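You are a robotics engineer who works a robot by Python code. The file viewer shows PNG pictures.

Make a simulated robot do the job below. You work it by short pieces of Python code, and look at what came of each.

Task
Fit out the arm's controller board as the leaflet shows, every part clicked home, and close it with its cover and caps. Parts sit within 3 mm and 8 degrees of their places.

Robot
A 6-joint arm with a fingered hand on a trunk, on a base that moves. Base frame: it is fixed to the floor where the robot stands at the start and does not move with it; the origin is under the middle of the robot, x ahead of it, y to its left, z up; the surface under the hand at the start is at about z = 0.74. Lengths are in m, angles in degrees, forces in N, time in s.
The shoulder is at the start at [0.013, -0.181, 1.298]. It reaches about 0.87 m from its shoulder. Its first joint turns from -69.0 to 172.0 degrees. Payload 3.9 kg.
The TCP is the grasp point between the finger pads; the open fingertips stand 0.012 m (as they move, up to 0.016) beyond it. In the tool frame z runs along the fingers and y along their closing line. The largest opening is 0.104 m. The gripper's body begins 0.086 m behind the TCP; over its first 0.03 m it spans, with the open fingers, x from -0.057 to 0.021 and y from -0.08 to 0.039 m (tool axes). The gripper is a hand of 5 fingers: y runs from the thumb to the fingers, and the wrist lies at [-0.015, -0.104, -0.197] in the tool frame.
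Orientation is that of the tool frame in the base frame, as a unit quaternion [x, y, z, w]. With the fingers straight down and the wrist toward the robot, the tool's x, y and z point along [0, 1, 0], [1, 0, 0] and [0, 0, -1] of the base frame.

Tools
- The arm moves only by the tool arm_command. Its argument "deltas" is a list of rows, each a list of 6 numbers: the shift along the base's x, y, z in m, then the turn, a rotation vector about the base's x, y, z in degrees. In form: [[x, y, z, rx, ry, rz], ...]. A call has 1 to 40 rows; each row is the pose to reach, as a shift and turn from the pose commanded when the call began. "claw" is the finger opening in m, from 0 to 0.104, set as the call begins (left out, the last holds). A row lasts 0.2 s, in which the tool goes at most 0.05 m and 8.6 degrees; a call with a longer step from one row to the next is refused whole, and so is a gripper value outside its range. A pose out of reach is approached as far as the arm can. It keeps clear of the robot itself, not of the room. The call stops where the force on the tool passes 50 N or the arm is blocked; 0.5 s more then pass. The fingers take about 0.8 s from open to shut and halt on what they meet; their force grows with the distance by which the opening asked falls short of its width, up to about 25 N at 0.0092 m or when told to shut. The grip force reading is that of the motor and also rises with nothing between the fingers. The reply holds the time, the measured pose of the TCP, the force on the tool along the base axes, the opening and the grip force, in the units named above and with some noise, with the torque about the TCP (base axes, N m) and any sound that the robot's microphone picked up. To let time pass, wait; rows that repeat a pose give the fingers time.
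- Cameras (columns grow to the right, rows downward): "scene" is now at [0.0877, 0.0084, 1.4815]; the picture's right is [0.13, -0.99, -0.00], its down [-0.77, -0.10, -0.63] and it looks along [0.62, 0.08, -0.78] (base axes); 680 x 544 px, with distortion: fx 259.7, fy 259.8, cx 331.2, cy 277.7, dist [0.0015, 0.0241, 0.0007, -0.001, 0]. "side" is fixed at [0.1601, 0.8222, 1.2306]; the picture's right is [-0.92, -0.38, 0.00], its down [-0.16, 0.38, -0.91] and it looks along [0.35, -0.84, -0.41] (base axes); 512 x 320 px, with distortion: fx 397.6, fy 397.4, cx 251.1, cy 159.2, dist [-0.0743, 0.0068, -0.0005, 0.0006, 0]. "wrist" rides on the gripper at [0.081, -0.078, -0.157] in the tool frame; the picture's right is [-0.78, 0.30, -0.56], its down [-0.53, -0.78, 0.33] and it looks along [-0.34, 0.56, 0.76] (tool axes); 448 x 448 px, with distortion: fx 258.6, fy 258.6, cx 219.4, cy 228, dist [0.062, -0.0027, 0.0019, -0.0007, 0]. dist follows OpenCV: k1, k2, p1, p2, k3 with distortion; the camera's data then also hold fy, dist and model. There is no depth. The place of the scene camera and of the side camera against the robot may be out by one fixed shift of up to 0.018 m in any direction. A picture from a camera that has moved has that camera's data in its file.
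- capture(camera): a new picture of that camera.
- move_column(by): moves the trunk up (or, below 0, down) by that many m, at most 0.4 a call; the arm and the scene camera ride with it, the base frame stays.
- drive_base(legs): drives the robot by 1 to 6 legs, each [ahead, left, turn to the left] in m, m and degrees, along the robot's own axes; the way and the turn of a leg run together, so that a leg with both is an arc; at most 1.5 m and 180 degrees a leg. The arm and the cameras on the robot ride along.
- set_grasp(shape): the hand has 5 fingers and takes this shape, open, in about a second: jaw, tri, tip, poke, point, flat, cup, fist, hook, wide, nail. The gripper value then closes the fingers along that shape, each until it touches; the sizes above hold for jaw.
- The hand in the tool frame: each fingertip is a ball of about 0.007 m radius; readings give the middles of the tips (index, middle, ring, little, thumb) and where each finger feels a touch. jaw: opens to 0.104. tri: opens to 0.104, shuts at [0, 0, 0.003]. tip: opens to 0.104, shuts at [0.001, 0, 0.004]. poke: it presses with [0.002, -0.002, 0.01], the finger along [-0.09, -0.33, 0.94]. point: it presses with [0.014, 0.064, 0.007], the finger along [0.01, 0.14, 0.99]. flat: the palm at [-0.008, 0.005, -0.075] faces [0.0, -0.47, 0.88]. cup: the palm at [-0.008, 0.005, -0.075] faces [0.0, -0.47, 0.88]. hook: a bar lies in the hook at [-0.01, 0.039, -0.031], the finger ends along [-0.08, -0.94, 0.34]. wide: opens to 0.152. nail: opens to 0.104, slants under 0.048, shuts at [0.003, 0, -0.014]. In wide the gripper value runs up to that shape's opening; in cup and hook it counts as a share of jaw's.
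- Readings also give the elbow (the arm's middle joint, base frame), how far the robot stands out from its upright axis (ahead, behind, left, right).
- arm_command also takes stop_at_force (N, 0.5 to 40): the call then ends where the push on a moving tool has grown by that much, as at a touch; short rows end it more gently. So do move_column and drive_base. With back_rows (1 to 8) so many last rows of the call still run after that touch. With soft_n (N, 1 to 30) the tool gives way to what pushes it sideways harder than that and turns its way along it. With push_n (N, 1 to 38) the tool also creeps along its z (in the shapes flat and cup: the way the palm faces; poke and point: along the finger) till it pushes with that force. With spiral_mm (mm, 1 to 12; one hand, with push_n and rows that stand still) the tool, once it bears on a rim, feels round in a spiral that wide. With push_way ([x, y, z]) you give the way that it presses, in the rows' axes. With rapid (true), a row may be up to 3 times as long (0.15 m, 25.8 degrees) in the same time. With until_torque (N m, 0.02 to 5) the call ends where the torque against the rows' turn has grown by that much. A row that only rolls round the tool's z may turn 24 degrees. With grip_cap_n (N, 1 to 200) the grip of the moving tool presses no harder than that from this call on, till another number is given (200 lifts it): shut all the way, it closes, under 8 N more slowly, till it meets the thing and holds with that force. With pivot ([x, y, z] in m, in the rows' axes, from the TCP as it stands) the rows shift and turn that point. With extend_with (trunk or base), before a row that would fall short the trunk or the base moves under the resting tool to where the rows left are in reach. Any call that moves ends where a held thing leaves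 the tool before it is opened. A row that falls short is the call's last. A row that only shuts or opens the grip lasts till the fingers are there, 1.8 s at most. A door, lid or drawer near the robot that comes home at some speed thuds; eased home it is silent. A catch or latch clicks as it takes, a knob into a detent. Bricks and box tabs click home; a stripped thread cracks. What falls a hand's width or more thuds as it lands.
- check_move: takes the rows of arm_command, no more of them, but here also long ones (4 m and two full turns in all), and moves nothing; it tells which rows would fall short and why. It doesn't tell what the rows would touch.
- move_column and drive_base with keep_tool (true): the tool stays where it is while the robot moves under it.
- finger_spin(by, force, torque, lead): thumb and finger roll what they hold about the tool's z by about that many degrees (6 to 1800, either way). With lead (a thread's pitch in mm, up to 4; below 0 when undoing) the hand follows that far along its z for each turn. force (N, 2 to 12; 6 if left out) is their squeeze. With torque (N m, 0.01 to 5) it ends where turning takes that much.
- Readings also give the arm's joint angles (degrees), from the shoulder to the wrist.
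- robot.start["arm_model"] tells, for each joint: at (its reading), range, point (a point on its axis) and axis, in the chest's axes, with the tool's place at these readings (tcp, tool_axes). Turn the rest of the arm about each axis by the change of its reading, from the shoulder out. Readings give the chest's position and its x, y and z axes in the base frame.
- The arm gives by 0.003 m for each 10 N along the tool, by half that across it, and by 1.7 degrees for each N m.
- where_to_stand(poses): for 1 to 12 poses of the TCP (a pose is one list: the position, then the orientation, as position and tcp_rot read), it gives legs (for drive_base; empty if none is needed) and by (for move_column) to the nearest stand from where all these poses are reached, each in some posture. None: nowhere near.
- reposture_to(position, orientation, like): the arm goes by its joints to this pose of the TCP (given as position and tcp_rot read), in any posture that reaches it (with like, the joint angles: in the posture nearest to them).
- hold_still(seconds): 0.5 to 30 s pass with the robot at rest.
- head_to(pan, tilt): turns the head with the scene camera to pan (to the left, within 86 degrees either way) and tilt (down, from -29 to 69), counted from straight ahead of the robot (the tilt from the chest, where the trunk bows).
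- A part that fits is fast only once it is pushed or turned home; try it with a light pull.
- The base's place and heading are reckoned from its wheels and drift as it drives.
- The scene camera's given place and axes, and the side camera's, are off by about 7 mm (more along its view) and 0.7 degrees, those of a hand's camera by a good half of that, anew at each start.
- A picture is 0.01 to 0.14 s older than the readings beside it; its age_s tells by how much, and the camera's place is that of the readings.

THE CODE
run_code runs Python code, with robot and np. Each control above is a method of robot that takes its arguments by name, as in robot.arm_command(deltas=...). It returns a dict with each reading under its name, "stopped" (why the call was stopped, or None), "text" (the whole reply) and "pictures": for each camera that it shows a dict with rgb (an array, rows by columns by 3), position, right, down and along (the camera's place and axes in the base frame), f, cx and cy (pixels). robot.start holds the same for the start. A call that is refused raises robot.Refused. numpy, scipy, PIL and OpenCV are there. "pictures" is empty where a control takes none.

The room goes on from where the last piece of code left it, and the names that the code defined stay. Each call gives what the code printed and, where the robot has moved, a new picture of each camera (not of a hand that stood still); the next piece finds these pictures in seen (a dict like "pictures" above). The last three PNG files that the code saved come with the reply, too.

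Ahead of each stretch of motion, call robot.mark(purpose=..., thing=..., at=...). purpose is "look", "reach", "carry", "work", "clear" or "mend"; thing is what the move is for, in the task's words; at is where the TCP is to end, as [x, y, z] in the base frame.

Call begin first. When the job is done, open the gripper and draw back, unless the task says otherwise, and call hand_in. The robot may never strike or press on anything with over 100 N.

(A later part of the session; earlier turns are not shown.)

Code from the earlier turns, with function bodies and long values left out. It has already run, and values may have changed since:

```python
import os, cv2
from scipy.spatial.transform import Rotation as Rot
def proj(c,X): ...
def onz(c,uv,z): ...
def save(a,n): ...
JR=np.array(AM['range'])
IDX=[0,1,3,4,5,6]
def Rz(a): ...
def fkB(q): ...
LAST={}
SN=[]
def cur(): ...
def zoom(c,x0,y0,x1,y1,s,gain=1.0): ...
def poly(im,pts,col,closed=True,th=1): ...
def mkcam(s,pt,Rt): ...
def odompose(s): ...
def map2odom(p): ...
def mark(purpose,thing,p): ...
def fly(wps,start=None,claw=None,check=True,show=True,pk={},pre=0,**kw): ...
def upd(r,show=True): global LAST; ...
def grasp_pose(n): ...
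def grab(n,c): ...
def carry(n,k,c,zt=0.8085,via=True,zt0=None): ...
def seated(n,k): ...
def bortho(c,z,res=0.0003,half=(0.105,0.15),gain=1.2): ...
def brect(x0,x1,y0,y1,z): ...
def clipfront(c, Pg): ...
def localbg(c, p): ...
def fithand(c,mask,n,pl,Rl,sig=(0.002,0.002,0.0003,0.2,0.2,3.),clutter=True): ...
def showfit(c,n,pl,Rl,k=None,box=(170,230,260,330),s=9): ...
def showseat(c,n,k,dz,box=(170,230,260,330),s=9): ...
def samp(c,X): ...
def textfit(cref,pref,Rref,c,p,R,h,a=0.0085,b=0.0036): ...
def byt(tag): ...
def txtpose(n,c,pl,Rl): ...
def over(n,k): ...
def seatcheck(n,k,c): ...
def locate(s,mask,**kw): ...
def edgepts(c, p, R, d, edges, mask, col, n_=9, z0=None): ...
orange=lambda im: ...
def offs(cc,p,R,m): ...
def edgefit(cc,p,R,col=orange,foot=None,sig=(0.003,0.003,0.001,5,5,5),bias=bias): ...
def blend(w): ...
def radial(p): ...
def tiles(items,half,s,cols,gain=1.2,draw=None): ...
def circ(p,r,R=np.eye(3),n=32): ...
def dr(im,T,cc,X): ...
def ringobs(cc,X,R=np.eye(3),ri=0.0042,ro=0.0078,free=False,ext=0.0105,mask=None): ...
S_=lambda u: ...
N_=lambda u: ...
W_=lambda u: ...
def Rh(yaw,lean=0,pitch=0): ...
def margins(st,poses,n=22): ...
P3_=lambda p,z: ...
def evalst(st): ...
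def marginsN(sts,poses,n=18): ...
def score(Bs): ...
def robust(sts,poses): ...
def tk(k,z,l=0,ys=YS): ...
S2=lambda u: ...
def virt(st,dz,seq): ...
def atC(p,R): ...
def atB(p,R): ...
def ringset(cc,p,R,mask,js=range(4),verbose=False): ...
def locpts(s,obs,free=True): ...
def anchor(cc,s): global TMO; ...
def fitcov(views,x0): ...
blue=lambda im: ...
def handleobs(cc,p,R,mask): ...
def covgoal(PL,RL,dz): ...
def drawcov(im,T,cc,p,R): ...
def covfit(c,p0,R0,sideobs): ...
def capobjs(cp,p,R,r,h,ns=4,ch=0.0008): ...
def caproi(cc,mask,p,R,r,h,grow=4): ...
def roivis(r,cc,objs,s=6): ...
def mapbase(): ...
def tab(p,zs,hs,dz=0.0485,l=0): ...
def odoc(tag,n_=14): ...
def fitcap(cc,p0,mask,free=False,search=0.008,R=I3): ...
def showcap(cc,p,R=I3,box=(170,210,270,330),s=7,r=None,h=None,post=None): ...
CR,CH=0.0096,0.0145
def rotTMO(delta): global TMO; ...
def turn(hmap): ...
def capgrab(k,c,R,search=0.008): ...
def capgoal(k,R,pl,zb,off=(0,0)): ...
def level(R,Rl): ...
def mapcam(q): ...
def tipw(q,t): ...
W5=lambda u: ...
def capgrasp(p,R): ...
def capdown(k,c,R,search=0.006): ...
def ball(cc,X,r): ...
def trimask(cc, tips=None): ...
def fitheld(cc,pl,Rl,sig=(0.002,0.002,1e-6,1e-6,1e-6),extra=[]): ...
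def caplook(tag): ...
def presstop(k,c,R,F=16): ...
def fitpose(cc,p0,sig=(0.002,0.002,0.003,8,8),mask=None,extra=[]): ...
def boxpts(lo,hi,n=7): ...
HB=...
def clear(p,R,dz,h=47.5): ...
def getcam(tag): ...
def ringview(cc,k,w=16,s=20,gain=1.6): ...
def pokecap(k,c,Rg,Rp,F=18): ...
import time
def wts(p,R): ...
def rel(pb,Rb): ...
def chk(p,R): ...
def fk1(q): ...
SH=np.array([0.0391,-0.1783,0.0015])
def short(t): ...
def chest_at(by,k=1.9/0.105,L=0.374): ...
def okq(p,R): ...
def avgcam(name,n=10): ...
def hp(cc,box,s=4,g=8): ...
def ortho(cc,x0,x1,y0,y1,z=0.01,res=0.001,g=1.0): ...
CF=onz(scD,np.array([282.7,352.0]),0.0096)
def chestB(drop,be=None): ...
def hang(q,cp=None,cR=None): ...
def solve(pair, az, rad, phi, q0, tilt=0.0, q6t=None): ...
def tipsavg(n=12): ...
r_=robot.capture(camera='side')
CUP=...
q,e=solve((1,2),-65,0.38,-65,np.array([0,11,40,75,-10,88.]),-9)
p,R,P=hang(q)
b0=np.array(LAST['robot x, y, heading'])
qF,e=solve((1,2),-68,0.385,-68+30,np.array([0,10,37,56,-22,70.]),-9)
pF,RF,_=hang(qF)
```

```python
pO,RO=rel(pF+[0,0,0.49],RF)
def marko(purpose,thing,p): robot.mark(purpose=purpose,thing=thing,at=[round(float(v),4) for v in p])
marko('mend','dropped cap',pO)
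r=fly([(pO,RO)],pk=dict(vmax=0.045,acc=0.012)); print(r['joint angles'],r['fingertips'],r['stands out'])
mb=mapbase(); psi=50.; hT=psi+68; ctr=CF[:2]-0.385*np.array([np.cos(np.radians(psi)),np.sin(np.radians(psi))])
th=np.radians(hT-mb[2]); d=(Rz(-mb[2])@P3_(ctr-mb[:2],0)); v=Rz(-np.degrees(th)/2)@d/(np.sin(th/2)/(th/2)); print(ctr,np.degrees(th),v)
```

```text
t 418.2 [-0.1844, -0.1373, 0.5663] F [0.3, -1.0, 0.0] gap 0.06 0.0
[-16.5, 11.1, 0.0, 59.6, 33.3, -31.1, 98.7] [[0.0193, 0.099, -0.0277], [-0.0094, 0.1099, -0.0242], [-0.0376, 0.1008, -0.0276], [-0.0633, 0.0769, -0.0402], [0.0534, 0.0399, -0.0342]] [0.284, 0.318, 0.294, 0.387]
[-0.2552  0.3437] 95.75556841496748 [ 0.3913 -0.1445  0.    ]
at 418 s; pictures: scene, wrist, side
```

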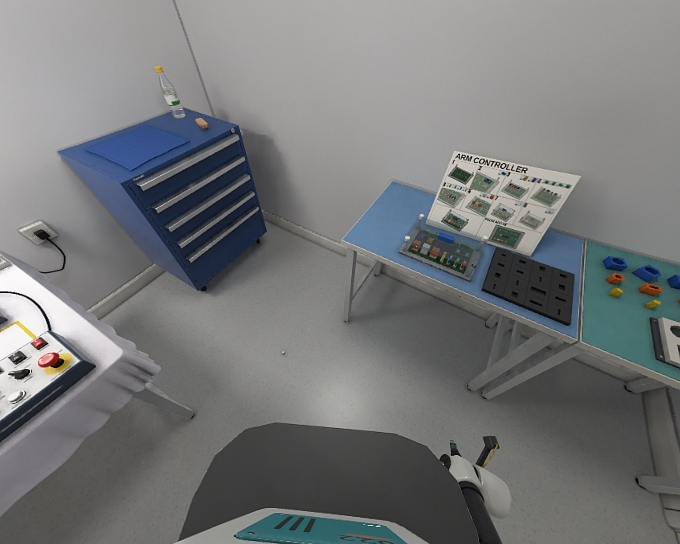

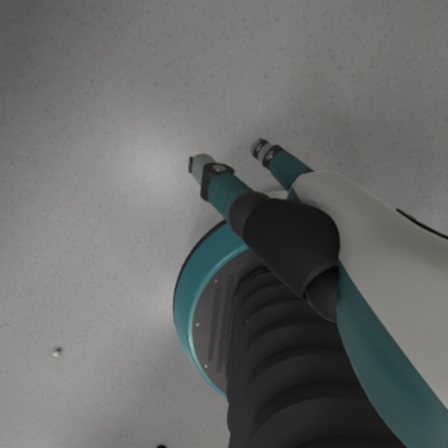

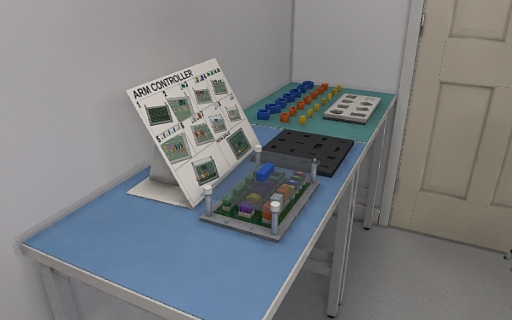

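```python
cH=odoc('hang',30)
im,T=zoom(cH,45,340,69,364,30,1.3); save(im,'a.png')
print(onz(cH,np.array([57.,352.3]),0.0096),CF,cH['position'])
for a_ in (0,45,90): print(a_,proj(cH,np.array([CF+0.01*np.array([np.cos(np.radians(a_)),np.sin(np.radians(a_)),0])]))-proj(cH,CF[None]))
print('up',proj(cH,CF[None]+[0,0,0.01])-proj(cH,CF[None]))
```

```text
[0.0046 0.6287 0.0096] [-0.0077  0.6386  0.0096] [-0.1555 -0.2096  0.727 ]
0 [[-2.9912 -1.0889]]
45 [[-2.856  0.807]]
90 [[-1.0528  2.2235]]
up [[-1.8843  2.4395]]
at 418 s; pictures: a.png
```

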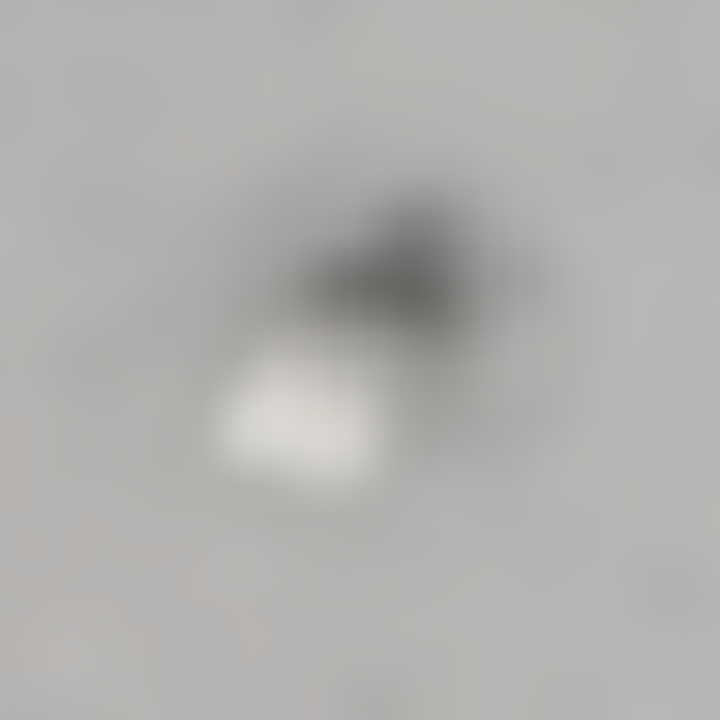

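```python
CF=np.array([0.003,0.631,0.0096]); ctr=CF[:2]-0.39*np.array([np.cos(np.radians(psi)),np.sin(np.radians(psi))])
d=(Rz(-mb[2])@P3_(ctr-mb[:2],0)); v=Rz(-np.degrees(th)/2)@d/(np.sin(th/2)/(th/2))
mark('mend','dropped cap',P3_(ctr,0)+Rz(hT)@(pF+[0,0,0.49]))
h0=LAST['robot x, y, heading'][2]
r=upd(robot.drive_base(legs=[[float(v[0]),float(v[1]),float(np.degrees(th))]])); print(r['robot x, y, heading']); rotTMO(0.037*(r['robot x, y, heading'][2]-h0)); print(mapbase(),ctr,hT)
cH=odoc('hang2',20); print(proj(cH,CF[None]))
save(zoom(cH,120,40,340,260,5,1.2)[0],'a.png')
```

```text
t 422.5 [-0.0787, 0.6359, 0.5661] F [-0.9, 0.1, -0.2] gap 0.06 0.0 cut short: leg 1
[-0.2422, 0.3246, 117.8]
[ -0.2428   0.3321 119.9298] [-0.2477  0.3322] 118.0
[[245.0752 153.8423]]
at 423 s; pictures: scene, wrist, side, a.png
```

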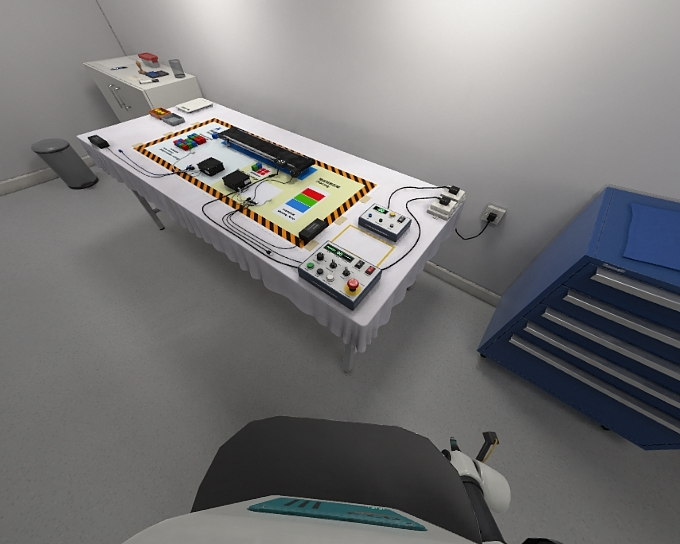

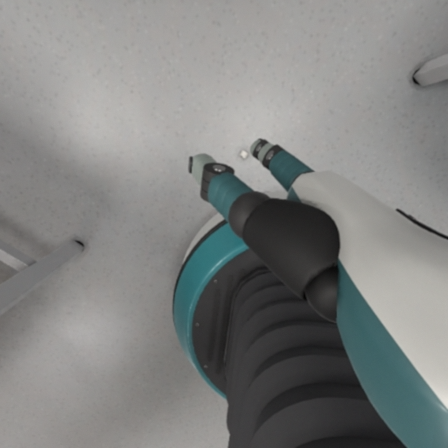

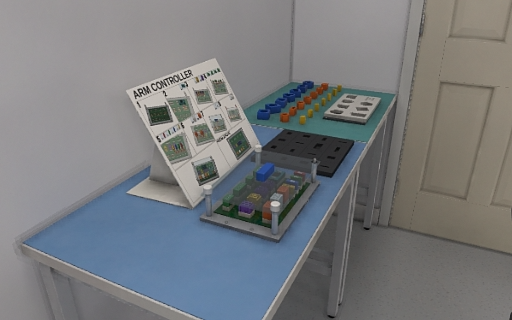

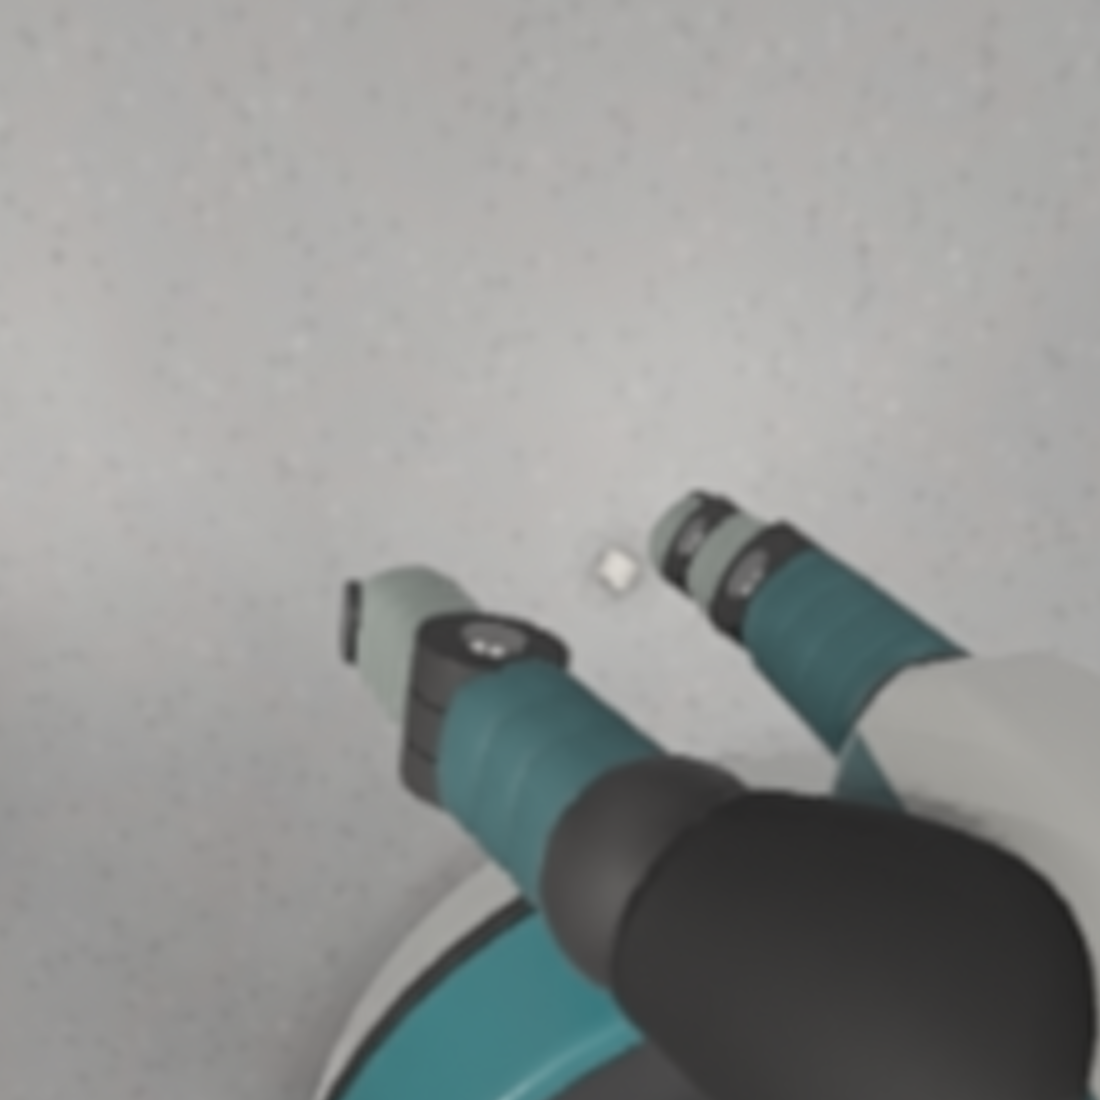

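```python
print(LAST['text'])
cH=odoc('hang2',40)
im,T=zoom(cH,232,142,256,166,30,1.3); 
CF=onz(cH,np.array([243.4,153.8]),0.0096); print(CF)
o_=ortho(cH,CF[0]-0.03,CF[0]+0.03,CF[1]-0.03,CF[1]+0.03,z=0.012,res=0.06/720,g=2.5); save(np.hstack([im,o_[:720,:720]]),'a.png')
print('tool x azimuth',np.degrees(np.arctan2(cH['Rt'][1,0],cH['Rt'][0,0])),cH['position'])
```

```text
t: 422.5
position: [-0.0787, 0.6359, 0.5661]
tcp_rot: [0.637, 0.637, -0.24, -0.362]
force: [-0.9, 0.1, -0.2]
wrist_torque: [-0.01, -0.02, 0.02]
finger_gap: 0.06
gripper_force: 0.0
shape: cup
fingertips: [[0.0193, 0.099, -0.0277], [-0.0094, 0.1099, -0.0242], [-0.0376, 0.1008, -0.0276], [-0.0633, 0.0769, -0.0402], [0.0534, 0.0399, -0.0342]]
joint angles: [-16.5, 11.1, 0.0, 59.6, 32.9, -31.2, 98.9]
elbow: [-0.0034, 0.3909, 1.0222]
trunk travel left (down, up): [-0.442, 0.015]
robot x, y, heading: [-0.2422, 0.3246, 117.8]
stands out: [0.284, 0.313, 0.285, 0.386]
chest position: [-0.2239, 0.3025, 1.3393]
chest axes: [[-0.4666, 0.8845, -0.0016], [-0.8845, -0.4666, 0.0033], [0.0021, 0.003, 1.0]]
head pan, tilt: [5.0, 52.1]
cut short: leg 1
[0.0005 0.6347 0.0096]
tool x azimuth 87.8730068513385 [-0.0184  0.7005  0.7267]
at 423 s; pictures: a.png
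```

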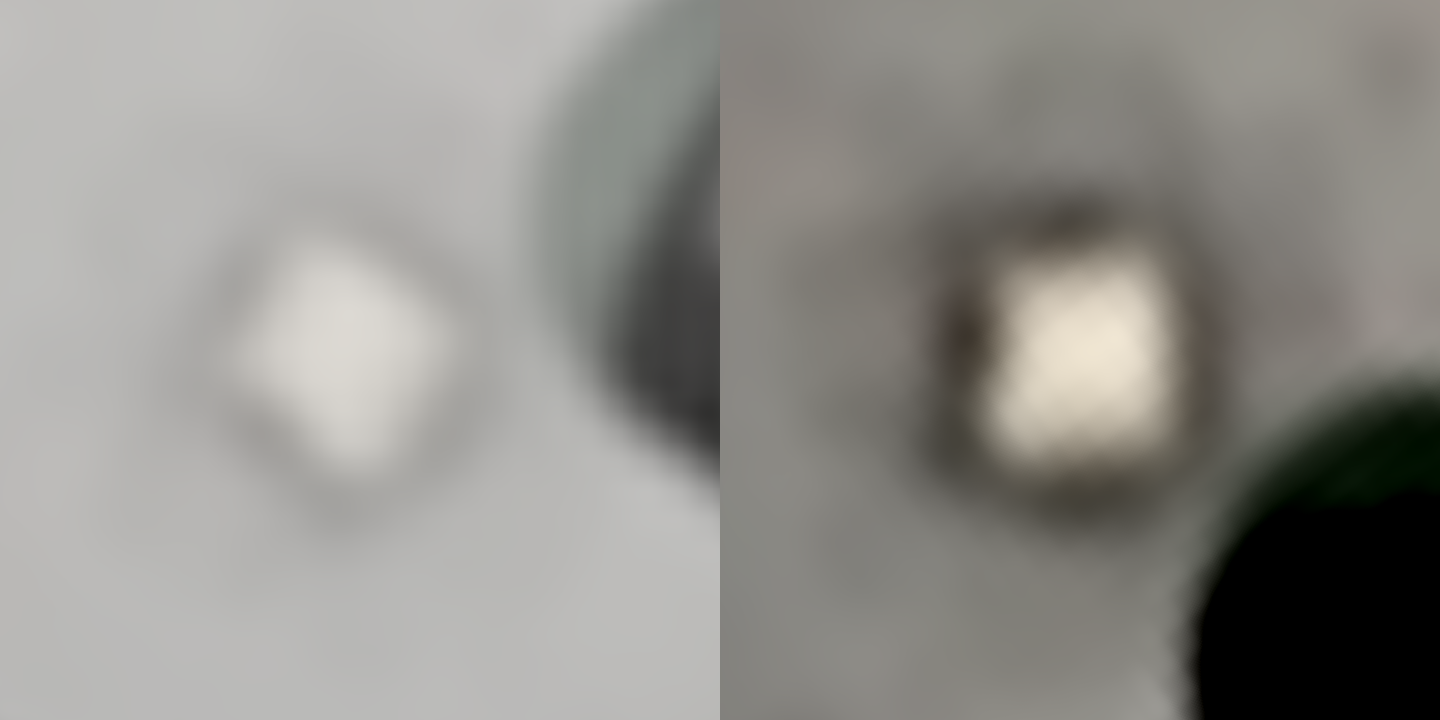

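```python
p_,R_=cur(); marko('mend','dropped cap',p_-[0,0,0.39])
r=upd(robot.move_column(by=-0.39)); print(r['text'])
cH=odoc('low1',20); print(proj(cH,CF[None]),cH['pt']+CUP@cH['Rt'].T)
save(zoom(cH,160,80,340,260,6,1.2)[0],'a.png')
```

```text
t 427.8 [-0.0798, 0.6357, 0.1777] F [0.3, 0.3, -0.7] gap 0.06 0.1
t: 427.8
position: [-0.0798, 0.6357, 0.1777]
tcp_rot: [0.637, 0.636, -0.242, -0.363]
force: [0.3, 0.3, -0.7]
wrist_torque: [0.01, 0.0, -0.03]
finger_gap: 0.06
gripper_force: 0.1
shape: cup
fingertips: [[0.0193, 0.099, -0.0277], [-0.0094, 0.1099, -0.0242], [-0.0376, 0.1008, -0.0276], [-0.0633, 0.0769, -0.0402], [0.0534, 0.0399, -0.0342]]
joint angles: [-12.5, 13.4, 0.0, 78.4, 33.2, -29.0, 102.9]
elbow: [0.0111, 0.4039, 0.636]
trunk travel left (down, up): [-0.052, 0.405]
robot x, y, heading: [-0.2422, 0.3243, 117.8]
stands out: [0.284, 0.313, 0.285, 0.385]
chest position: [-0.2752, 0.3973, 0.9264]
chest axes: [[-0.4262, 0.8077, -0.4074], [-0.885, -0.4656, 0.0026], [-0.1876, 0.3617, 0.9132]]
head pan, tilt: [5.0, 52.1]
[[272.222  162.7571]] [[-0.0065  0.6735  0.1227]
 [-0.0041  0.6473  0.1069]
 [-0.0082  0.6182  0.1117]
 [-0.0145  0.5889  0.1339]
 [-0.0382  0.7014  0.1766]]
at 428 s; pictures: scene, wrist, side, a.png
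```

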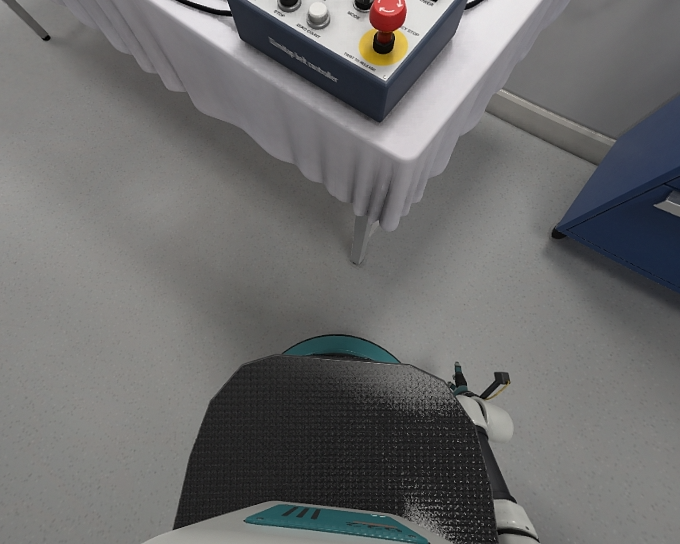

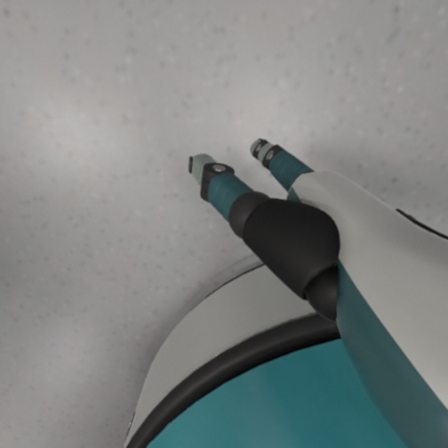

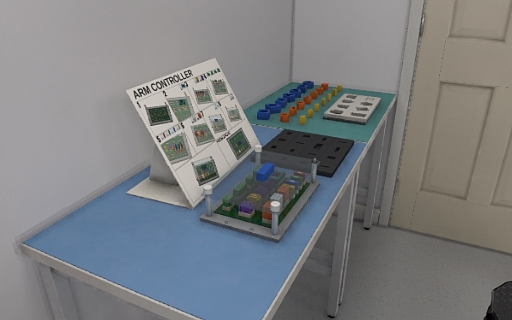

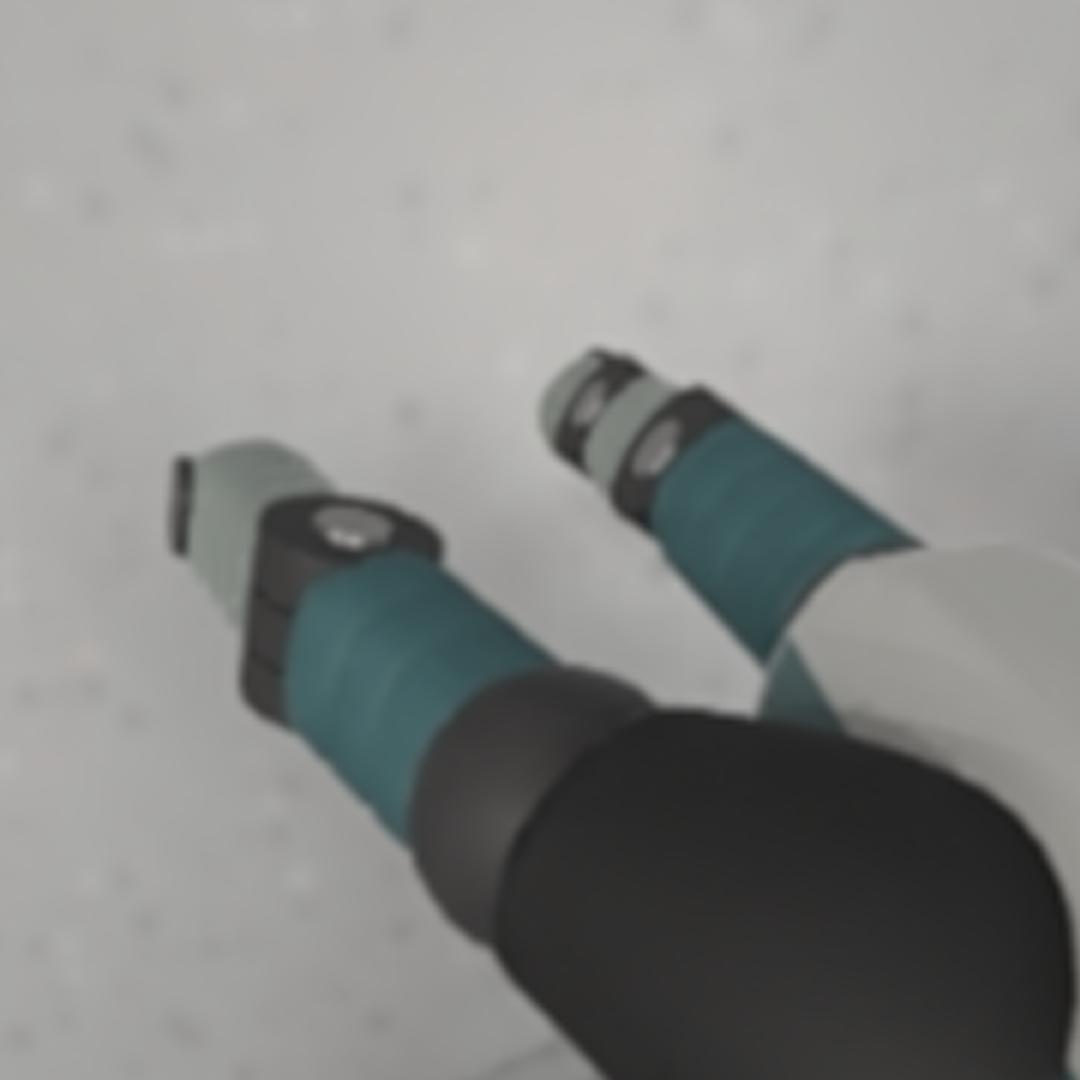

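```python
b0=np.array(LAST['robot x, y, heading']); RB=Rz(b0[2]); cpO=np.array(LAST['chest position']); cRO=np.array(LAST['chest axes']).T
SO=cpO+cRO@SH; print('shoulder (base axes)',RB.T@(SO-[b0[0],b0[1],0]))
CO=map2odom(CF); print('cap odom',CO,'base axes',RB.T@(CO-[b0[0],b0[1],0]))
t0=time.time()
for pit in (-25,-12):
    for yaw in (-150,-110,-70,-30,20):
        out=[]
        for z in (0.05,0.03,0.013):
            t=chk(P3_(CO,z),RB@Rh(yaw,0,pit)).split('\n')[0]; out.append('ok' if t.startswith('every') else t[t.find('degrees;')+9:][:70])
        print(pit,yaw,out)
print(time.time()-t0)
```

```text
shoulder (base axes) [ 0.1161 -0.1831  0.9114]
cap odom [0.0121 0.6179 0.0096] base axes [ 0.1411 -0.3619  0.0096]
-25 -150 ['the last pose is in reach with the trunk moved by -0.05 m; with extend', 'the last pose is in reach with the trunk moved by -0.05 m; with extend', 'the last pose is in reach with the trunk moved by -0.05 m; with extend']
-25 -110 ['the last pose is in reach with the trunk moved by -0.05 m; with extend', 'the last pose is in reach with the trunk moved by -0.05 m; with extend', 'the last pose is in reach with the trunk moved by -0.05 m; with extend']
-25 -70 ['the last pose is in reach with the trunk moved by -0.05 m; with extend', 'the last pose is in reach with the trunk moved by -0.05 m; with extend', 'no clear posture reaches the last pose from here; with extend_with the']
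-25 -30 ['the last pose is in reach with the trunk moved by -0.05 m; with extend', 'the last pose is in reach with the trunk moved by -0.05 m; with extend', 'the last pose is in reach with the trunk moved by -0.05 m; with extend']
-25 20 ['the last pose is in reach with the trunk moved by -0.05 m; with extend', 'the last pose is in reach with the trunk moved by -0.05 m; with extend', 'the last pose is in reach with the trunk moved by -0.05 m; with extend']
-12 -150 ['no clear posture reaches the last pose from here; with extend_with the', 'no clear posture reaches the last pose from here; with extend_with the', 'no clear posture reaches the last pose from here; with extend_with the']
-12 -110 ['no clear posture reaches the last pose from here; with extend_with the', 'no clear posture reaches the last pose from here; with extend_with the', 'no clear posture reaches the last pose from here; with extend_with the']
-12 -70 ['the last pose is in reach with the trunk moved by -0.05 m; with extend', 'no clear posture reaches the last pose from here; with extend_with the', 'no clear posture reaches the last pose from here; with extend_with the']
-12 -30 ['no clear posture reaches the last pose from here; with extend_with the', 'no clear posture reaches the last pose from here; with extend_with the', 'the last pose is in reach with the trunk moved by -0.05 m; with extend']
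-12 20 ['the last pose is in reach with the trunk moved by -0.05 m; with extend', 'the last pose is in reach with the trunk moved by -0.05 m; with extend', 'no clear posture reaches the last pose from here; with extend_with the']
15.657538890838623
at 428 s; pictures: scene, wrist, side
```

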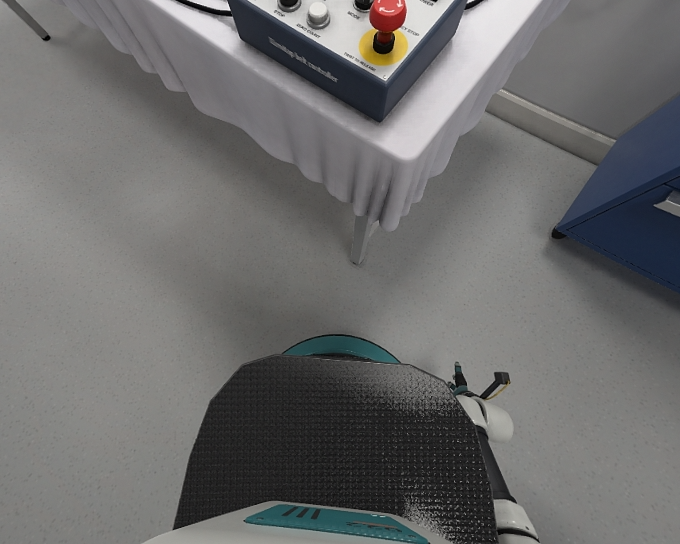

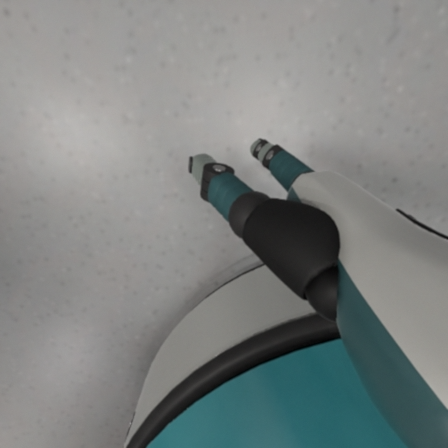

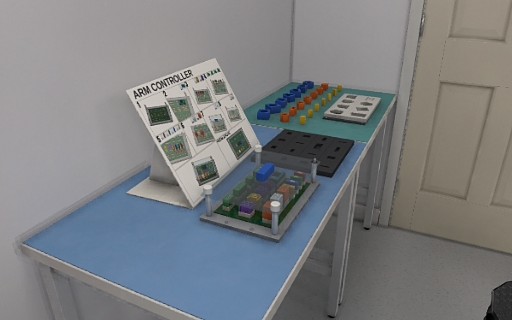

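```python
p_,R_=cur(); marko('mend','dropped cap',p_-[0,0,0.051])
r=upd(robot.move_column(by=-0.051)); print(r['text'])
b0=np.array(LAST['robot x, y, heading']); RB=Rz(b0[2]); cpO=np.array(LAST['chest position']); cRO=np.array(LAST['chest axes']).T
SO=cpO+cRO@SH; print('shoulder (base axes)',RB.T@(SO-[b0[0],b0[1],0]),'bow',np.degrees(np.arcsin(-cRO[2,0])))
cH=odoc('low2',20); print(proj(cH,CF[None]),cH['pt']+CUP@cH['Rt'].T)
```

```text
t 429.1 [-0.0792, 0.6361, 0.1252] F [-0.2, -0.4, -0.4] gap 0.06 0.1
t: 429.1
position: [-0.0792, 0.6361, 0.1252]
tcp_rot: [0.636, 0.637, -0.242, -0.362]
force: [-0.2, -0.4, -0.4]
wrist_torque: [0.01, 0.01, -0.05]
finger_gap: 0.06
gripper_force: 0.1
shape: cup
fingertips: [[0.0193, 0.099, -0.0277], [-0.0094, 0.1099, -0.0242], [-0.0376, 0.1008, -0.0276], [-0.0633, 0.0769, -0.0402], [0.0534, 0.0399, -0.0342]]
joint angles: [-11.7, 14.3, 0.0, 84.1, 32.3, -28.3, 105.1]
elbow: [0.0189, 0.4, 0.585]
trunk travel left (down, up): [-0.001, 0.456]
robot x, y, heading: [-0.2422, 0.3243, 117.7]
stands out: [0.321, 0.313, 0.285, 0.385]
chest position: [-0.2887, 0.4221, 0.8615]
chest axes: [[-0.4015, 0.7603, -0.5106], [-0.885, -0.4656, 0.0025], [-0.2358, 0.4529, 0.8598]]
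head pan, tilt: [5.0, 52.1]
shoulder (base axes) [ 0.1427 -0.1825  0.8424] bow 30.70380370829011
[[281.2256 167.4696]] [[-0.0054  0.6736  0.0707]
 [-0.0029  0.6474  0.0549]
 [-0.007   0.6183  0.0596]
 [-0.0133  0.589   0.0819]
 [-0.0373  0.7014  0.1245]]
at 429 s; pictures: scene, wrist, side
```

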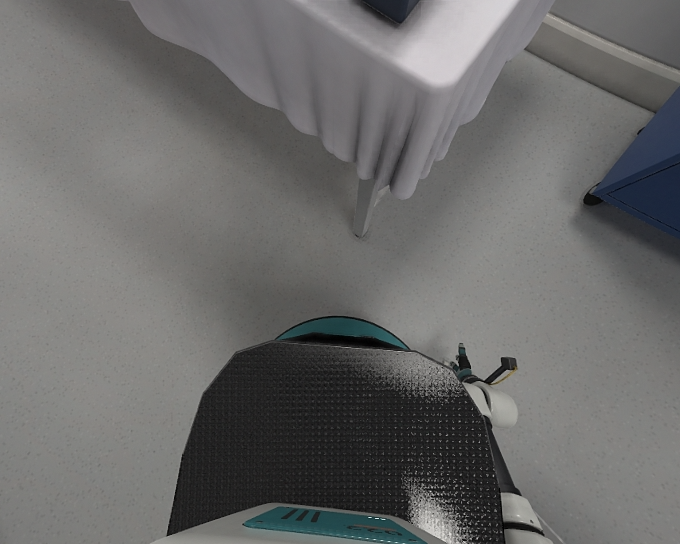

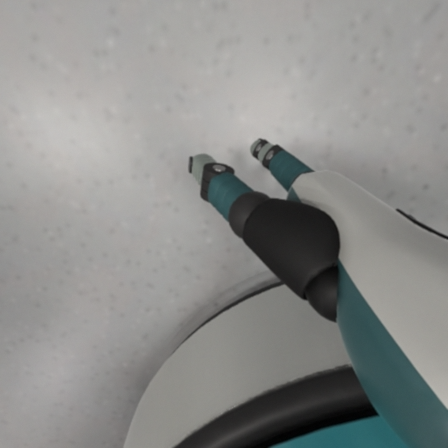

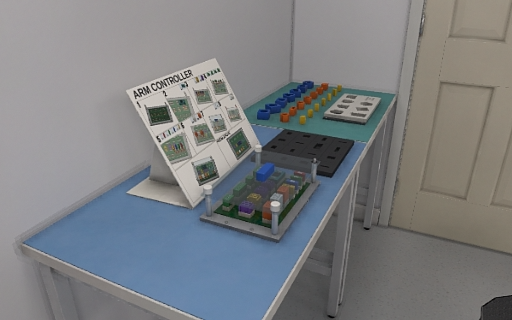

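```python
def odcam(tag):
    s_=[x for x in SN if x['tag']==tag][-1]; return mkcam(s_,*odompose(s_))
cs=[odcam(t) for t in ('hang2','low1','low2')]
def bp(cc,uv):
    return [(z,round(float(np.linalg.norm(onz(cc,np.array(uv,float),z)[:2]-b0[:2])),3)) for z in (0.0,0.03,0.06,0.1,0.14,0.18,0.22,0.26)]
for nm,i,uv in [('skirt outer',0,[197,232]),('skirt outer',1,[180,321]),('skirt outer',2,[178,346]),('ring outer',0,[200,238]),('ring outer',1,[200,362]),('ring outer',2,[250,399]),('ring inner',1,[200,382]),('ring inner',2,[280,425]),('teal inner',0,[215,277])]:
    print(nm,i,bp(cs[i],uv))
ims=[]
for cc in cs:
    im=cc['rgb'].copy(); ims.append(im)
save(cv2.resize(np.hstack(ims),None,fx=1.1,fy=1.1),'a.png')
```

```text
skirt outer 0 [(0.0, 0.277), (0.03, 0.281), (0.06, 0.285), (0.1, 0.29), (0.14, 0.297), (0.18, 0.303), (0.22, 0.31), (0.26, 0.318)]
skirt outer 1 [(0.0, 0.265), (0.03, 0.274), (0.06, 0.284), (0.1, 0.299), (0.14, 0.318), (0.18, 0.338), (0.22, 0.36), (0.26, 0.383)]
skirt outer 2 [(0.0, 0.261), (0.03, 0.272), (0.06, 0.285), (0.1, 0.306), (0.14, 0.329), (0.18, 0.355), (0.22, 0.383), (0.26, 0.412)]
ring outer 0 [(0.0, 0.26), (0.03, 0.264), (0.06, 0.268), (0.1, 0.274), (0.14, 0.281), (0.18, 0.289), (0.22, 0.297), (0.26, 0.305)]
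ring outer 1 [(0.0, 0.207), (0.03, 0.215), (0.06, 0.227), (0.1, 0.247), (0.14, 0.272), (0.18, 0.3), (0.22, 0.331), (0.26, 0.364)]
ring outer 2 [(0.0, 0.131), (0.03, 0.153), (0.06, 0.179), (0.1, 0.219), (0.14, 0.263), (0.18, 0.308), (0.22, 0.354), (0.26, 0.401)]
ring inner 1 [(0.0, 0.2), (0.03, 0.203), (0.06, 0.211), (0.1, 0.23), (0.14, 0.256), (0.18, 0.286), (0.22, 0.32), (0.26, 0.356)]
ring inner 2 [(0.0, 0.076), (0.03, 0.096), (0.06, 0.128), (0.1, 0.177), (0.14, 0.23), (0.18, 0.284), (0.22, 0.339), (0.26, 0.395)]
teal inner 0 [(0.0, 0.179), (0.03, 0.18), (0.06, 0.182), (0.1, 0.187), (0.14, 0.194), (0.18, 0.203), (0.22, 0.214), (0.26, 0.227)]
at 429 s; pictures: a.png
```

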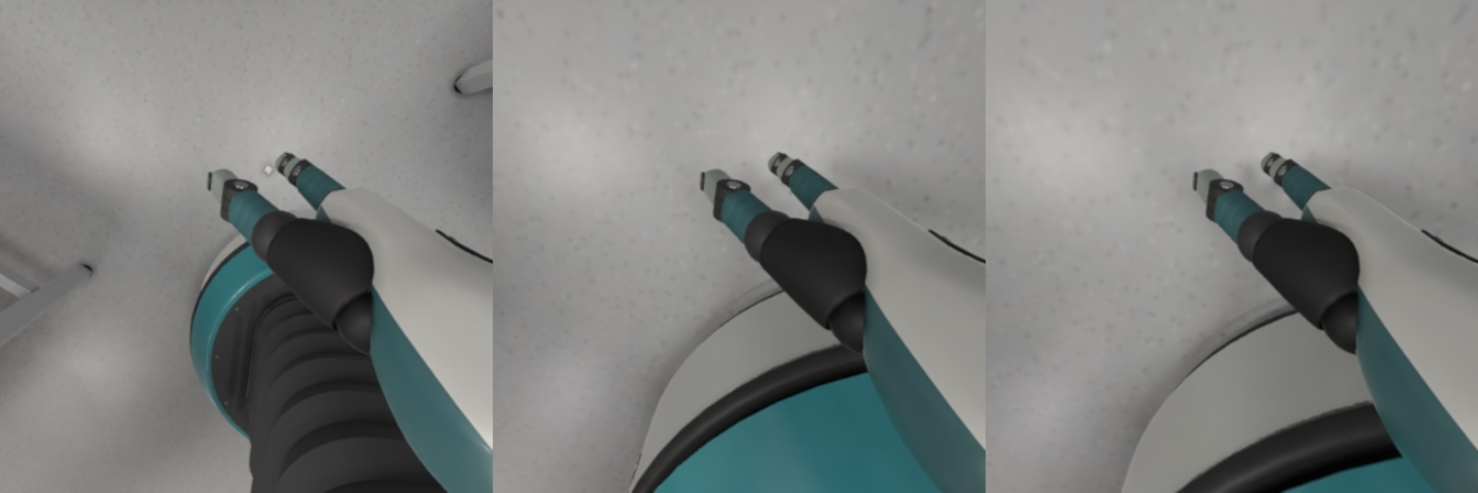

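```python
cpB=RB.T@(cpO-[b0[0],b0[1],0]); cRB=RB.T@cRO
CB=RB.T@(map2odom(CF)-[b0[0],b0[1],0]); axB=0-mapbase()[2]; print(CB,axB)
def basedist(X,r=0):
    X=np.atleast_2d(X); rr=np.hypot(X[:,0],X[:,1]); prof=np.array([[0.285,0.06],[0.285,0.1],[0.285,0.15],[0.285,0.2],[0.28,0.23],[0.26,0.27],[0.23,0.3],[0.2,0.3],[0.2,0.4],[0.2,0.5]])
    pf=np.vstack([np.linspace(a,b,8) for a,b in zip(prof[:-1],prof[1:])]); d=np.min(np.hypot(rr[:,None]-pf[:,0],X[:,2:3]-pf[:,1]),1)
    ins=(rr<np.interp(X[:,2],[0.06,0.2,0.23,0.27,0.3,0.5],[0.285,0.285,0.28,0.26,0.2,0.2]))&(X[:,2]>0.06); return np.min(np.where(ins,-d,d))-r
from scipy.optimize import least_squares
def ikq(p,R,q0):
    def res(q):
        a,b,P=hang(q); return np.r_[(a-p)*1000,np.degrees(Rot.from_matrix(R@b.T).as_rotvec())*4]
    s_=least_squares(res,np.array(q0,float),bounds=(JR[IDX,0]+1,JR[IDX,1]-1)); return s_.x,np.abs(s_.fun).max()
def clr(q):
    p,R,P=hang(q); seg=np.linspace(P[2],P[4],8)
    return [round(1000*v) for v in (basedist(seg,0.045),basedist(P[5],0.052),basedist(p+HB@R.T),basedist(p+R@[0.085,-0.082,-0.165],0.03))]
qc=np.array(LAST['joint angles'])[IDX]; print(qc,clr(qc))
for sh in ([0,0],[0.08,0],[0.12,0.0],[0.15,0.02],[0.15,0.04],[0.2,0.06]):
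    for pit in (0,-6,-12):
        R=Rh(axB+90,0,pit); p=P3_(CB[:2]+sh,0.013); out=[]
        for q0 in ([10,10,40,0,-40,30],[10,10,40,60,-30,-30],[10,10,40,-60,-30,80]):
            q,e=ikq(p,R,q0)
            if e<1 and q[2]>19: out.append((tuple(map(int,np.round(q))),tuple(clr(q))))
        print(sh,pit,set(out))
```

```text
[ 0.1417 -0.3616  0.0096] -119.82983158503251
[-11.7  14.3  84.1  32.3 -28.3 105.1] [41, 36, -1, 145]
[0, 0] 0 set()
[0, 0] -6 set()
[0, 0] -12 {((10, 13, 41, 67, 3, -31), (25, 33, 44, -13)), ((13, 10, 29, 25, 11, 9), (10, 33, 44, -13))}
[0.08, 0] 0 set()
[0.08, 0] -6 {((16, 14, 41, 90, 4, -54), (33, 48, 68, 15))}
[0.08, 0] -12 set()
[0.12, 0.0] 0 set()
[0.12, 0.0] -6 set()
[0.12, 0.0] -12 set()
[0.15, 0.02] 0 {((28, 7, 23, 46, 16, -16), (26, 52, 82, 32))}
[0.15, 0.02] -6 set()
[0.15, 0.02] -12 set()
[0.15, 0.04] 0 {((22, 8, 38, 79, 12, -48), (11, 36, 67, 20))}
[0.15, 0.04] -6 set()
[0.15, 0.04] -12 set()
[0.2, 0.06] 0 {((28, 7, 34, 90, 11, -61), (25, 53, 88, 50))}
[0.2, 0.06] -6 set()
[0.2, 0.06] -12 set()
at 429 s; pictures: none, as the robot has not moved
```

```python
def ikS(pl,Rl,q,n=40):
    q=q.copy()
    for it in range(n):
        a,b,P,J=fkB(q); w=Rot.from_matrix(Rl@b.transpose(0,2,1)).as_rotvec(); e=np.c_[pl-a,w*0.3]
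        d=np.einsum('nji,nj->ni',J,np.linalg.solve(J@J.transpose(0,2,1)+1e-5*np.eye(6),e[...,None])[...,0])
        m=np.abs(d).max(1); d*=np.minimum(1,0.25/np.maximum(m,1e-9))[:,None]; q+=np.degrees(d)
    return q,np.linalg.norm(e,axis=1)*1000
import itertools
t0=time.time(); C_=[]
for dh,lean,pit,wr,waz in itertools.product((-30,-15,0,15),(-20,-10,0,10,20),(0,-5,-10),(0.35,0.37),(-70,-60,-50,-40)):
    R=Rh(axB+90-dh,lean,pit); w=R@[-0.015,-0.104,-0.197]; p=np.r_[wr*np.array([np.cos(np.radians(waz)),np.sin(np.radians(waz))])-w[:2],0.013]; C_.append((dh,lean,pit,wr,waz,p,R))
pl_=np.array([(x[5]-cpB)@cRB for x in C_]); Rl_=np.array([cRB.T@x[6] for x in C_]); OUT=[]
for q0 in ([15,10,45,30,-30,0],[15,10,45,90,20,-60],[15,10,45,90,-20,-60],[15,10,45,-40,-30,60],[15,10,45,140,30,-110]):
    q,e=ikS(pl_,Rl_,np.tile(np.array(q0,float),(len(C_),1)))
    for x,qq,ee in zip(C_,q,e):
        if ee<0.5 and qq[2]>30 and abs(qq[4])>14 and np.all(qq>JR[IDX,0]+5) and np.all(qq<JR[IDX,1]-5):
            cl=clr(qq)
            if min(cl)>22: OUT.append((x[:5],tuple(np.round(x[5][:2],3)),tuple(map(int,np.round(qq))),tuple(cl)))
OUT=sorted(set(OUT),key=lambda o:-(min(o[2][2]-19,abs(o[2][4]))+o[0][2]*0.5)); print(len(OUT),time.time()-t0)
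for o_ in OUT[:45]: print(o_[0],[float(v) for v in o_[1]],o_[2],o_[3])
```

```text
28 3.7046635150909424
(15, 10, -10, 0.35, -50) [0.258, -0.332] (21, 13, 42, 146, 24, -104) (23, 38, 68, 55)
(15, 10, -5, 0.37, -50) [0.284, -0.359] (26, 13, 36, 131, 22, -91) (39, 62, 98, 77)
(15, 10, -10, 0.37, -50) [0.271, -0.347] (24, 14, 38, 148, 23, -105) (41, 58, 88, 74)
(15, 10, -10, 0.35, -60) [0.208, -0.367] (16, 16, 41, 145, 19, -100) (23, 39, 65, 39)
(15, 10, -5, 0.37, -60) [0.232, -0.396] (21, 16, 35, 127, 18, -84) (40, 63, 95, 61)
(15, 10, -10, 0.37, -40) [0.316, -0.302] (29, 10, 37, 143, 27, -104) (40, 57, 88, 89)
(0, 10, -10, 0.37, -40) [0.332, -0.291] (29, 10, 37, 143, 20, -117) (40, 59, 87, 66)
(15, 0, -5, 0.37, -40) [0.355, -0.288] (31, 9, 34, 128, 18, -86) (38, 62, 98, 94)
(0, 10, -5, 0.37, -40) [0.348, -0.299] (31, 8, 34, 124, 19, -101) (38, 63, 97, 69)
(0, 10, -5, 0.37, -50) [0.302, -0.345] (26, 13, 37, 127, 15, -99) (39, 63, 93, 53)
(0, 10, -10, 0.35, -50) [0.273, -0.321] (21, 13, 42, 146, 17, -117) (23, 39, 64, 31)
(15, 10, -10, 0.37, -60) [0.218, -0.384] (19, 18, 37, 147, 17, -101) (42, 59, 85, 58)
(15, 0, -10, 0.37, -40) [0.342, -0.275] (29, 10, 36, 148, 18, -104) (40, 57, 88, 92)
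(15, 10, -5, 0.37, -40) [0.33, -0.314] (32, 9, 33, 128, 26, -91) (38, 61, 98, 92)
(-15, 20, -10, 0.37, -50) [0.289, -0.357] (26, 13, 36, 128, 16, -118) (39, 63, 89, 29)
(15, 0, 0, 0.37, -50) [0.322, -0.346] (30, 10, 30, 100, 17, -57) (37, 65, 107, 81)
(0, 20, -10, 0.37, -50) [0.268, -0.368] (26, 13, 35, 133, 23, -110) (39, 62, 91, 51)
(-15, 20, -5, 0.37, -50) [0.307, -0.36] (29, 10, 32, 102, 16, -94) (37, 66, 94, 32)
(0, 10, -10, 0.37, -50) [0.286, -0.336] (24, 14, 38, 148, 15, -118) (41, 59, 84, 50)
(0, 20, -10, 0.37, -60) [0.215, -0.405] (22, 16, 34, 129, 19, -103) (41, 62, 91, 37)
(15, 0, -10, 0.35, -50) [0.284, -0.306] (21, 13, 41, 152, 15, -104) (23, 37, 68, 56)
(15, 10, -10, 0.35, -70) [0.153, -0.393] (13, 18, 39, 137, 15, -89) (23, 39, 63, 23)
(15, 10, -5, 0.37, -70) [0.173, -0.423] (19, 17, 31, 108, 15, -63) (41, 62, 92, 45)
(-15, 20, -10, 0.37, -40) [0.334, -0.312] (32, 8, 33, 125, 20, -119) (38, 62, 91, 44)
(15, 20, -10, 0.37, -50) [0.245, -0.373] (27, 14, 33, 139, 30, -102) (40, 59, 90, 73)
(0, 20, -10, 0.37, -40) [0.314, -0.322] (32, 9, 32, 129, 28, -109) (39, 60, 90, 66)
(15, 20, -10, 0.37, -60) [0.192, -0.41] (23, 17, 32, 137, 24, -98) (41, 61, 90, 58)
(15, 20, -10, 0.37, -40) [0.291, -0.327] (33, 9, 30, 135, 34, -101) (39, 56, 88, 86)
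at 429 s; pictures: none, as the robot has not moved
```

```python
DH=8; RG=Rh(axB+90-DH,10,-5); w=RG@[-0.015,-0.104,-0.197]; pG=np.r_[0.362*np.array([np.cos(np.radians(-52)),np.sin(np.radians(-52))])-w[:2],0.013]; print(pG)
q=np.array([26,13,37,129,19,-95.])
for z in (0.009,0.013,0.02,0.03,0.04,0.06,0.08,0.10,0.13):
    q,e=ikq(P3_(pG,z),RG,q); print(z,np.round(q),round(e,2),clr(q))
qH=q.copy()
TRIO=np.array([[0.006,0.059,0.003],[-0.011,0.059,0.004],[0,-0.06,0.002]])
for t in np.linspace(0,1,9):
    qq=qc*(1-t)+qH*t; p,R,P=hang(qq); print(round(t,2),np.round(p,3),'tips z',np.round((p+TRIO@R.T)[:,2],3),clr(qq))
```

```text
[ 0.2783 -0.3548  0.013 ]
0.009 [ 25.  13.  35. 124.  18. -89.] 0.0 [31, 55, 87, 55]
0.013 [ 23.  13.  38. 129.  19. -94.] 0.0 [32, 55, 87, 55]
0.02 [  21.   14.   43.  135.   20. -100.] 0.0 [34, 55, 87, 55]
0.03 [  18.   15.   49.  141.   22. -105.] 0.0 [36, 55, 87, 55]
0.04 [  15.   16.   54.  146.   24. -108.] 0.0 [38, 55, 87, 55]
0.06 [  11.   17.   63.  152.   28. -113.] 0.0 [44, 56, 87, 56]
0.08 [   7.   19.   70.  156.   32. -116.] 0.0 [52, 60, 87, 60]
0.1 [   4.   20.   76.  159.   35. -117.] 0.0 [57, 63, 87, 63]
0.13 [  -0.   23.   85.  163.   40. -118.] 0.0 [67, 74, 89, 75]
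0.0 [ 0.2   -0.288  0.128] tips z [0.082 0.079 0.173] [41, 36, -1, 145]
0.12 [ 0.238 -0.274  0.142] tips z [0.098 0.091 0.186] [45, 37, 7, 142]
0.25 [ 0.272 -0.275  0.154] tips z [0.12 0.11 0.19] [48, 40, 27, 136]
0.38 [ 0.3   -0.287  0.162] tips z [0.142 0.13  0.184] [51, 46, 47, 125]
0.5 [ 0.319 -0.309  0.163] tips z [0.157 0.145 0.17 ] [52, 52, 71, 113]
0.62 [ 0.327 -0.333  0.157] tips z [0.161 0.151 0.153] [51, 58, 91, 102]
0.75 [ 0.321 -0.353  0.147] tips z [0.154 0.148 0.137] [54, 64, 101, 95]
0.88 [ 0.303 -0.362  0.136] tips z [0.139 0.137 0.129] [62, 69, 100, 87]
1.0 [ 0.278 -0.355  0.13 ] tips z [0.121 0.123 0.133] [67, 74, 89, 75]
at 429 s; pictures: none, as the robot has not moved
```

```python
qH,e=ikq(P3_(pG,0.09),RG,qH); pO,RO=rel(P3_(pG,0.09),RG); marko('mend','dropped cap',pO)
r=upd(robot.set_grasp(shape='tri'))
like=[float(v) for v in np.insert(qH,2,0.0)]
r=upd(robot.reposture_to(position=[float(v) for v in pO],orientation=[float(v) for v in Rot.from_matrix(RO).as_quat()],like=like)); print(r['joint angles'],np.round(like),r['trunk travel left (down, up)'])
cH=odoc('low3',20); print(proj(cH,CF[None]))
```

```text
t 430.0 [-0.0798, 0.6363, 0.1257] F [-0.5, 0.4, 0.5] gap 0.0983 0.1
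t 435.7 [-0.0571, 0.7348, 0.0891] F [-0.1, 0.3, -0.4] gap 0.1002 0.0
[5.3, 19.4, 0.0, 73.6, 157.3, 33.8, -116.3] [   6.   19.    0.   73.  158.   34. -117.] [-0.001, 0.456]
[[186.7249 441.3563]]
at 436 s; pictures: scene, wrist, side
```

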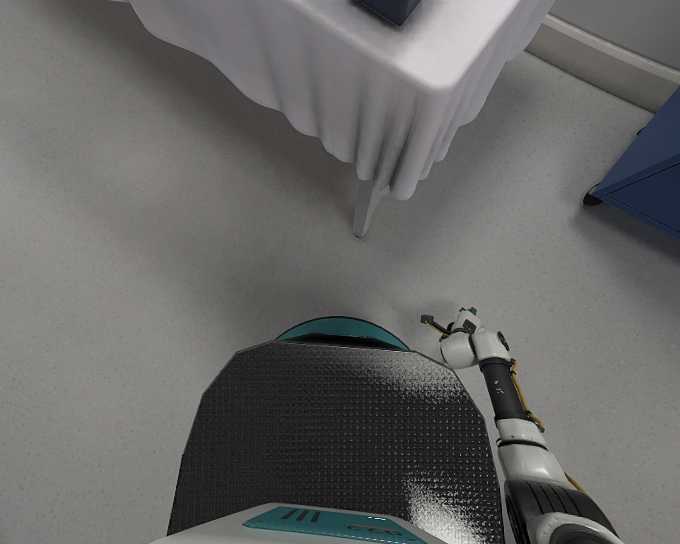

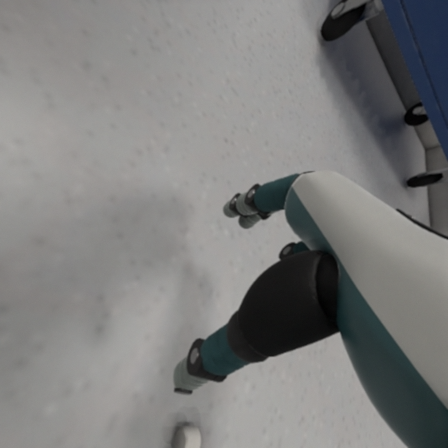

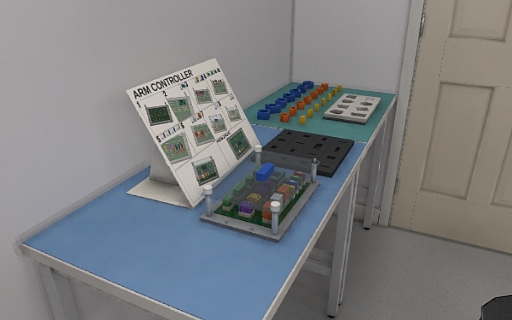

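```python
cH=odoc('low3',30)
im,T=zoom(cH,162,408,212,448,18,1.2)
def lying(c3,az):
    h=np.array([np.cos(np.radians(az)),np.sin(np.radians(az)),0]); R=np.c_[np.cross([0,0,1.],h),[0,0,1.],h]; return np.array(c3)-h*CH/2,R
p0,R0=lying(CF,0)
for z_ in (0,CH): poly(im,T(proj(cH,circ(p0+R0[:,2]*z_,CR,R0))),(255,0,0))
save(im,'a.png'); print(cH['position'])
```

```text
[-0.1849  0.7056  0.2288]
at 436 s; pictures: a.png
```

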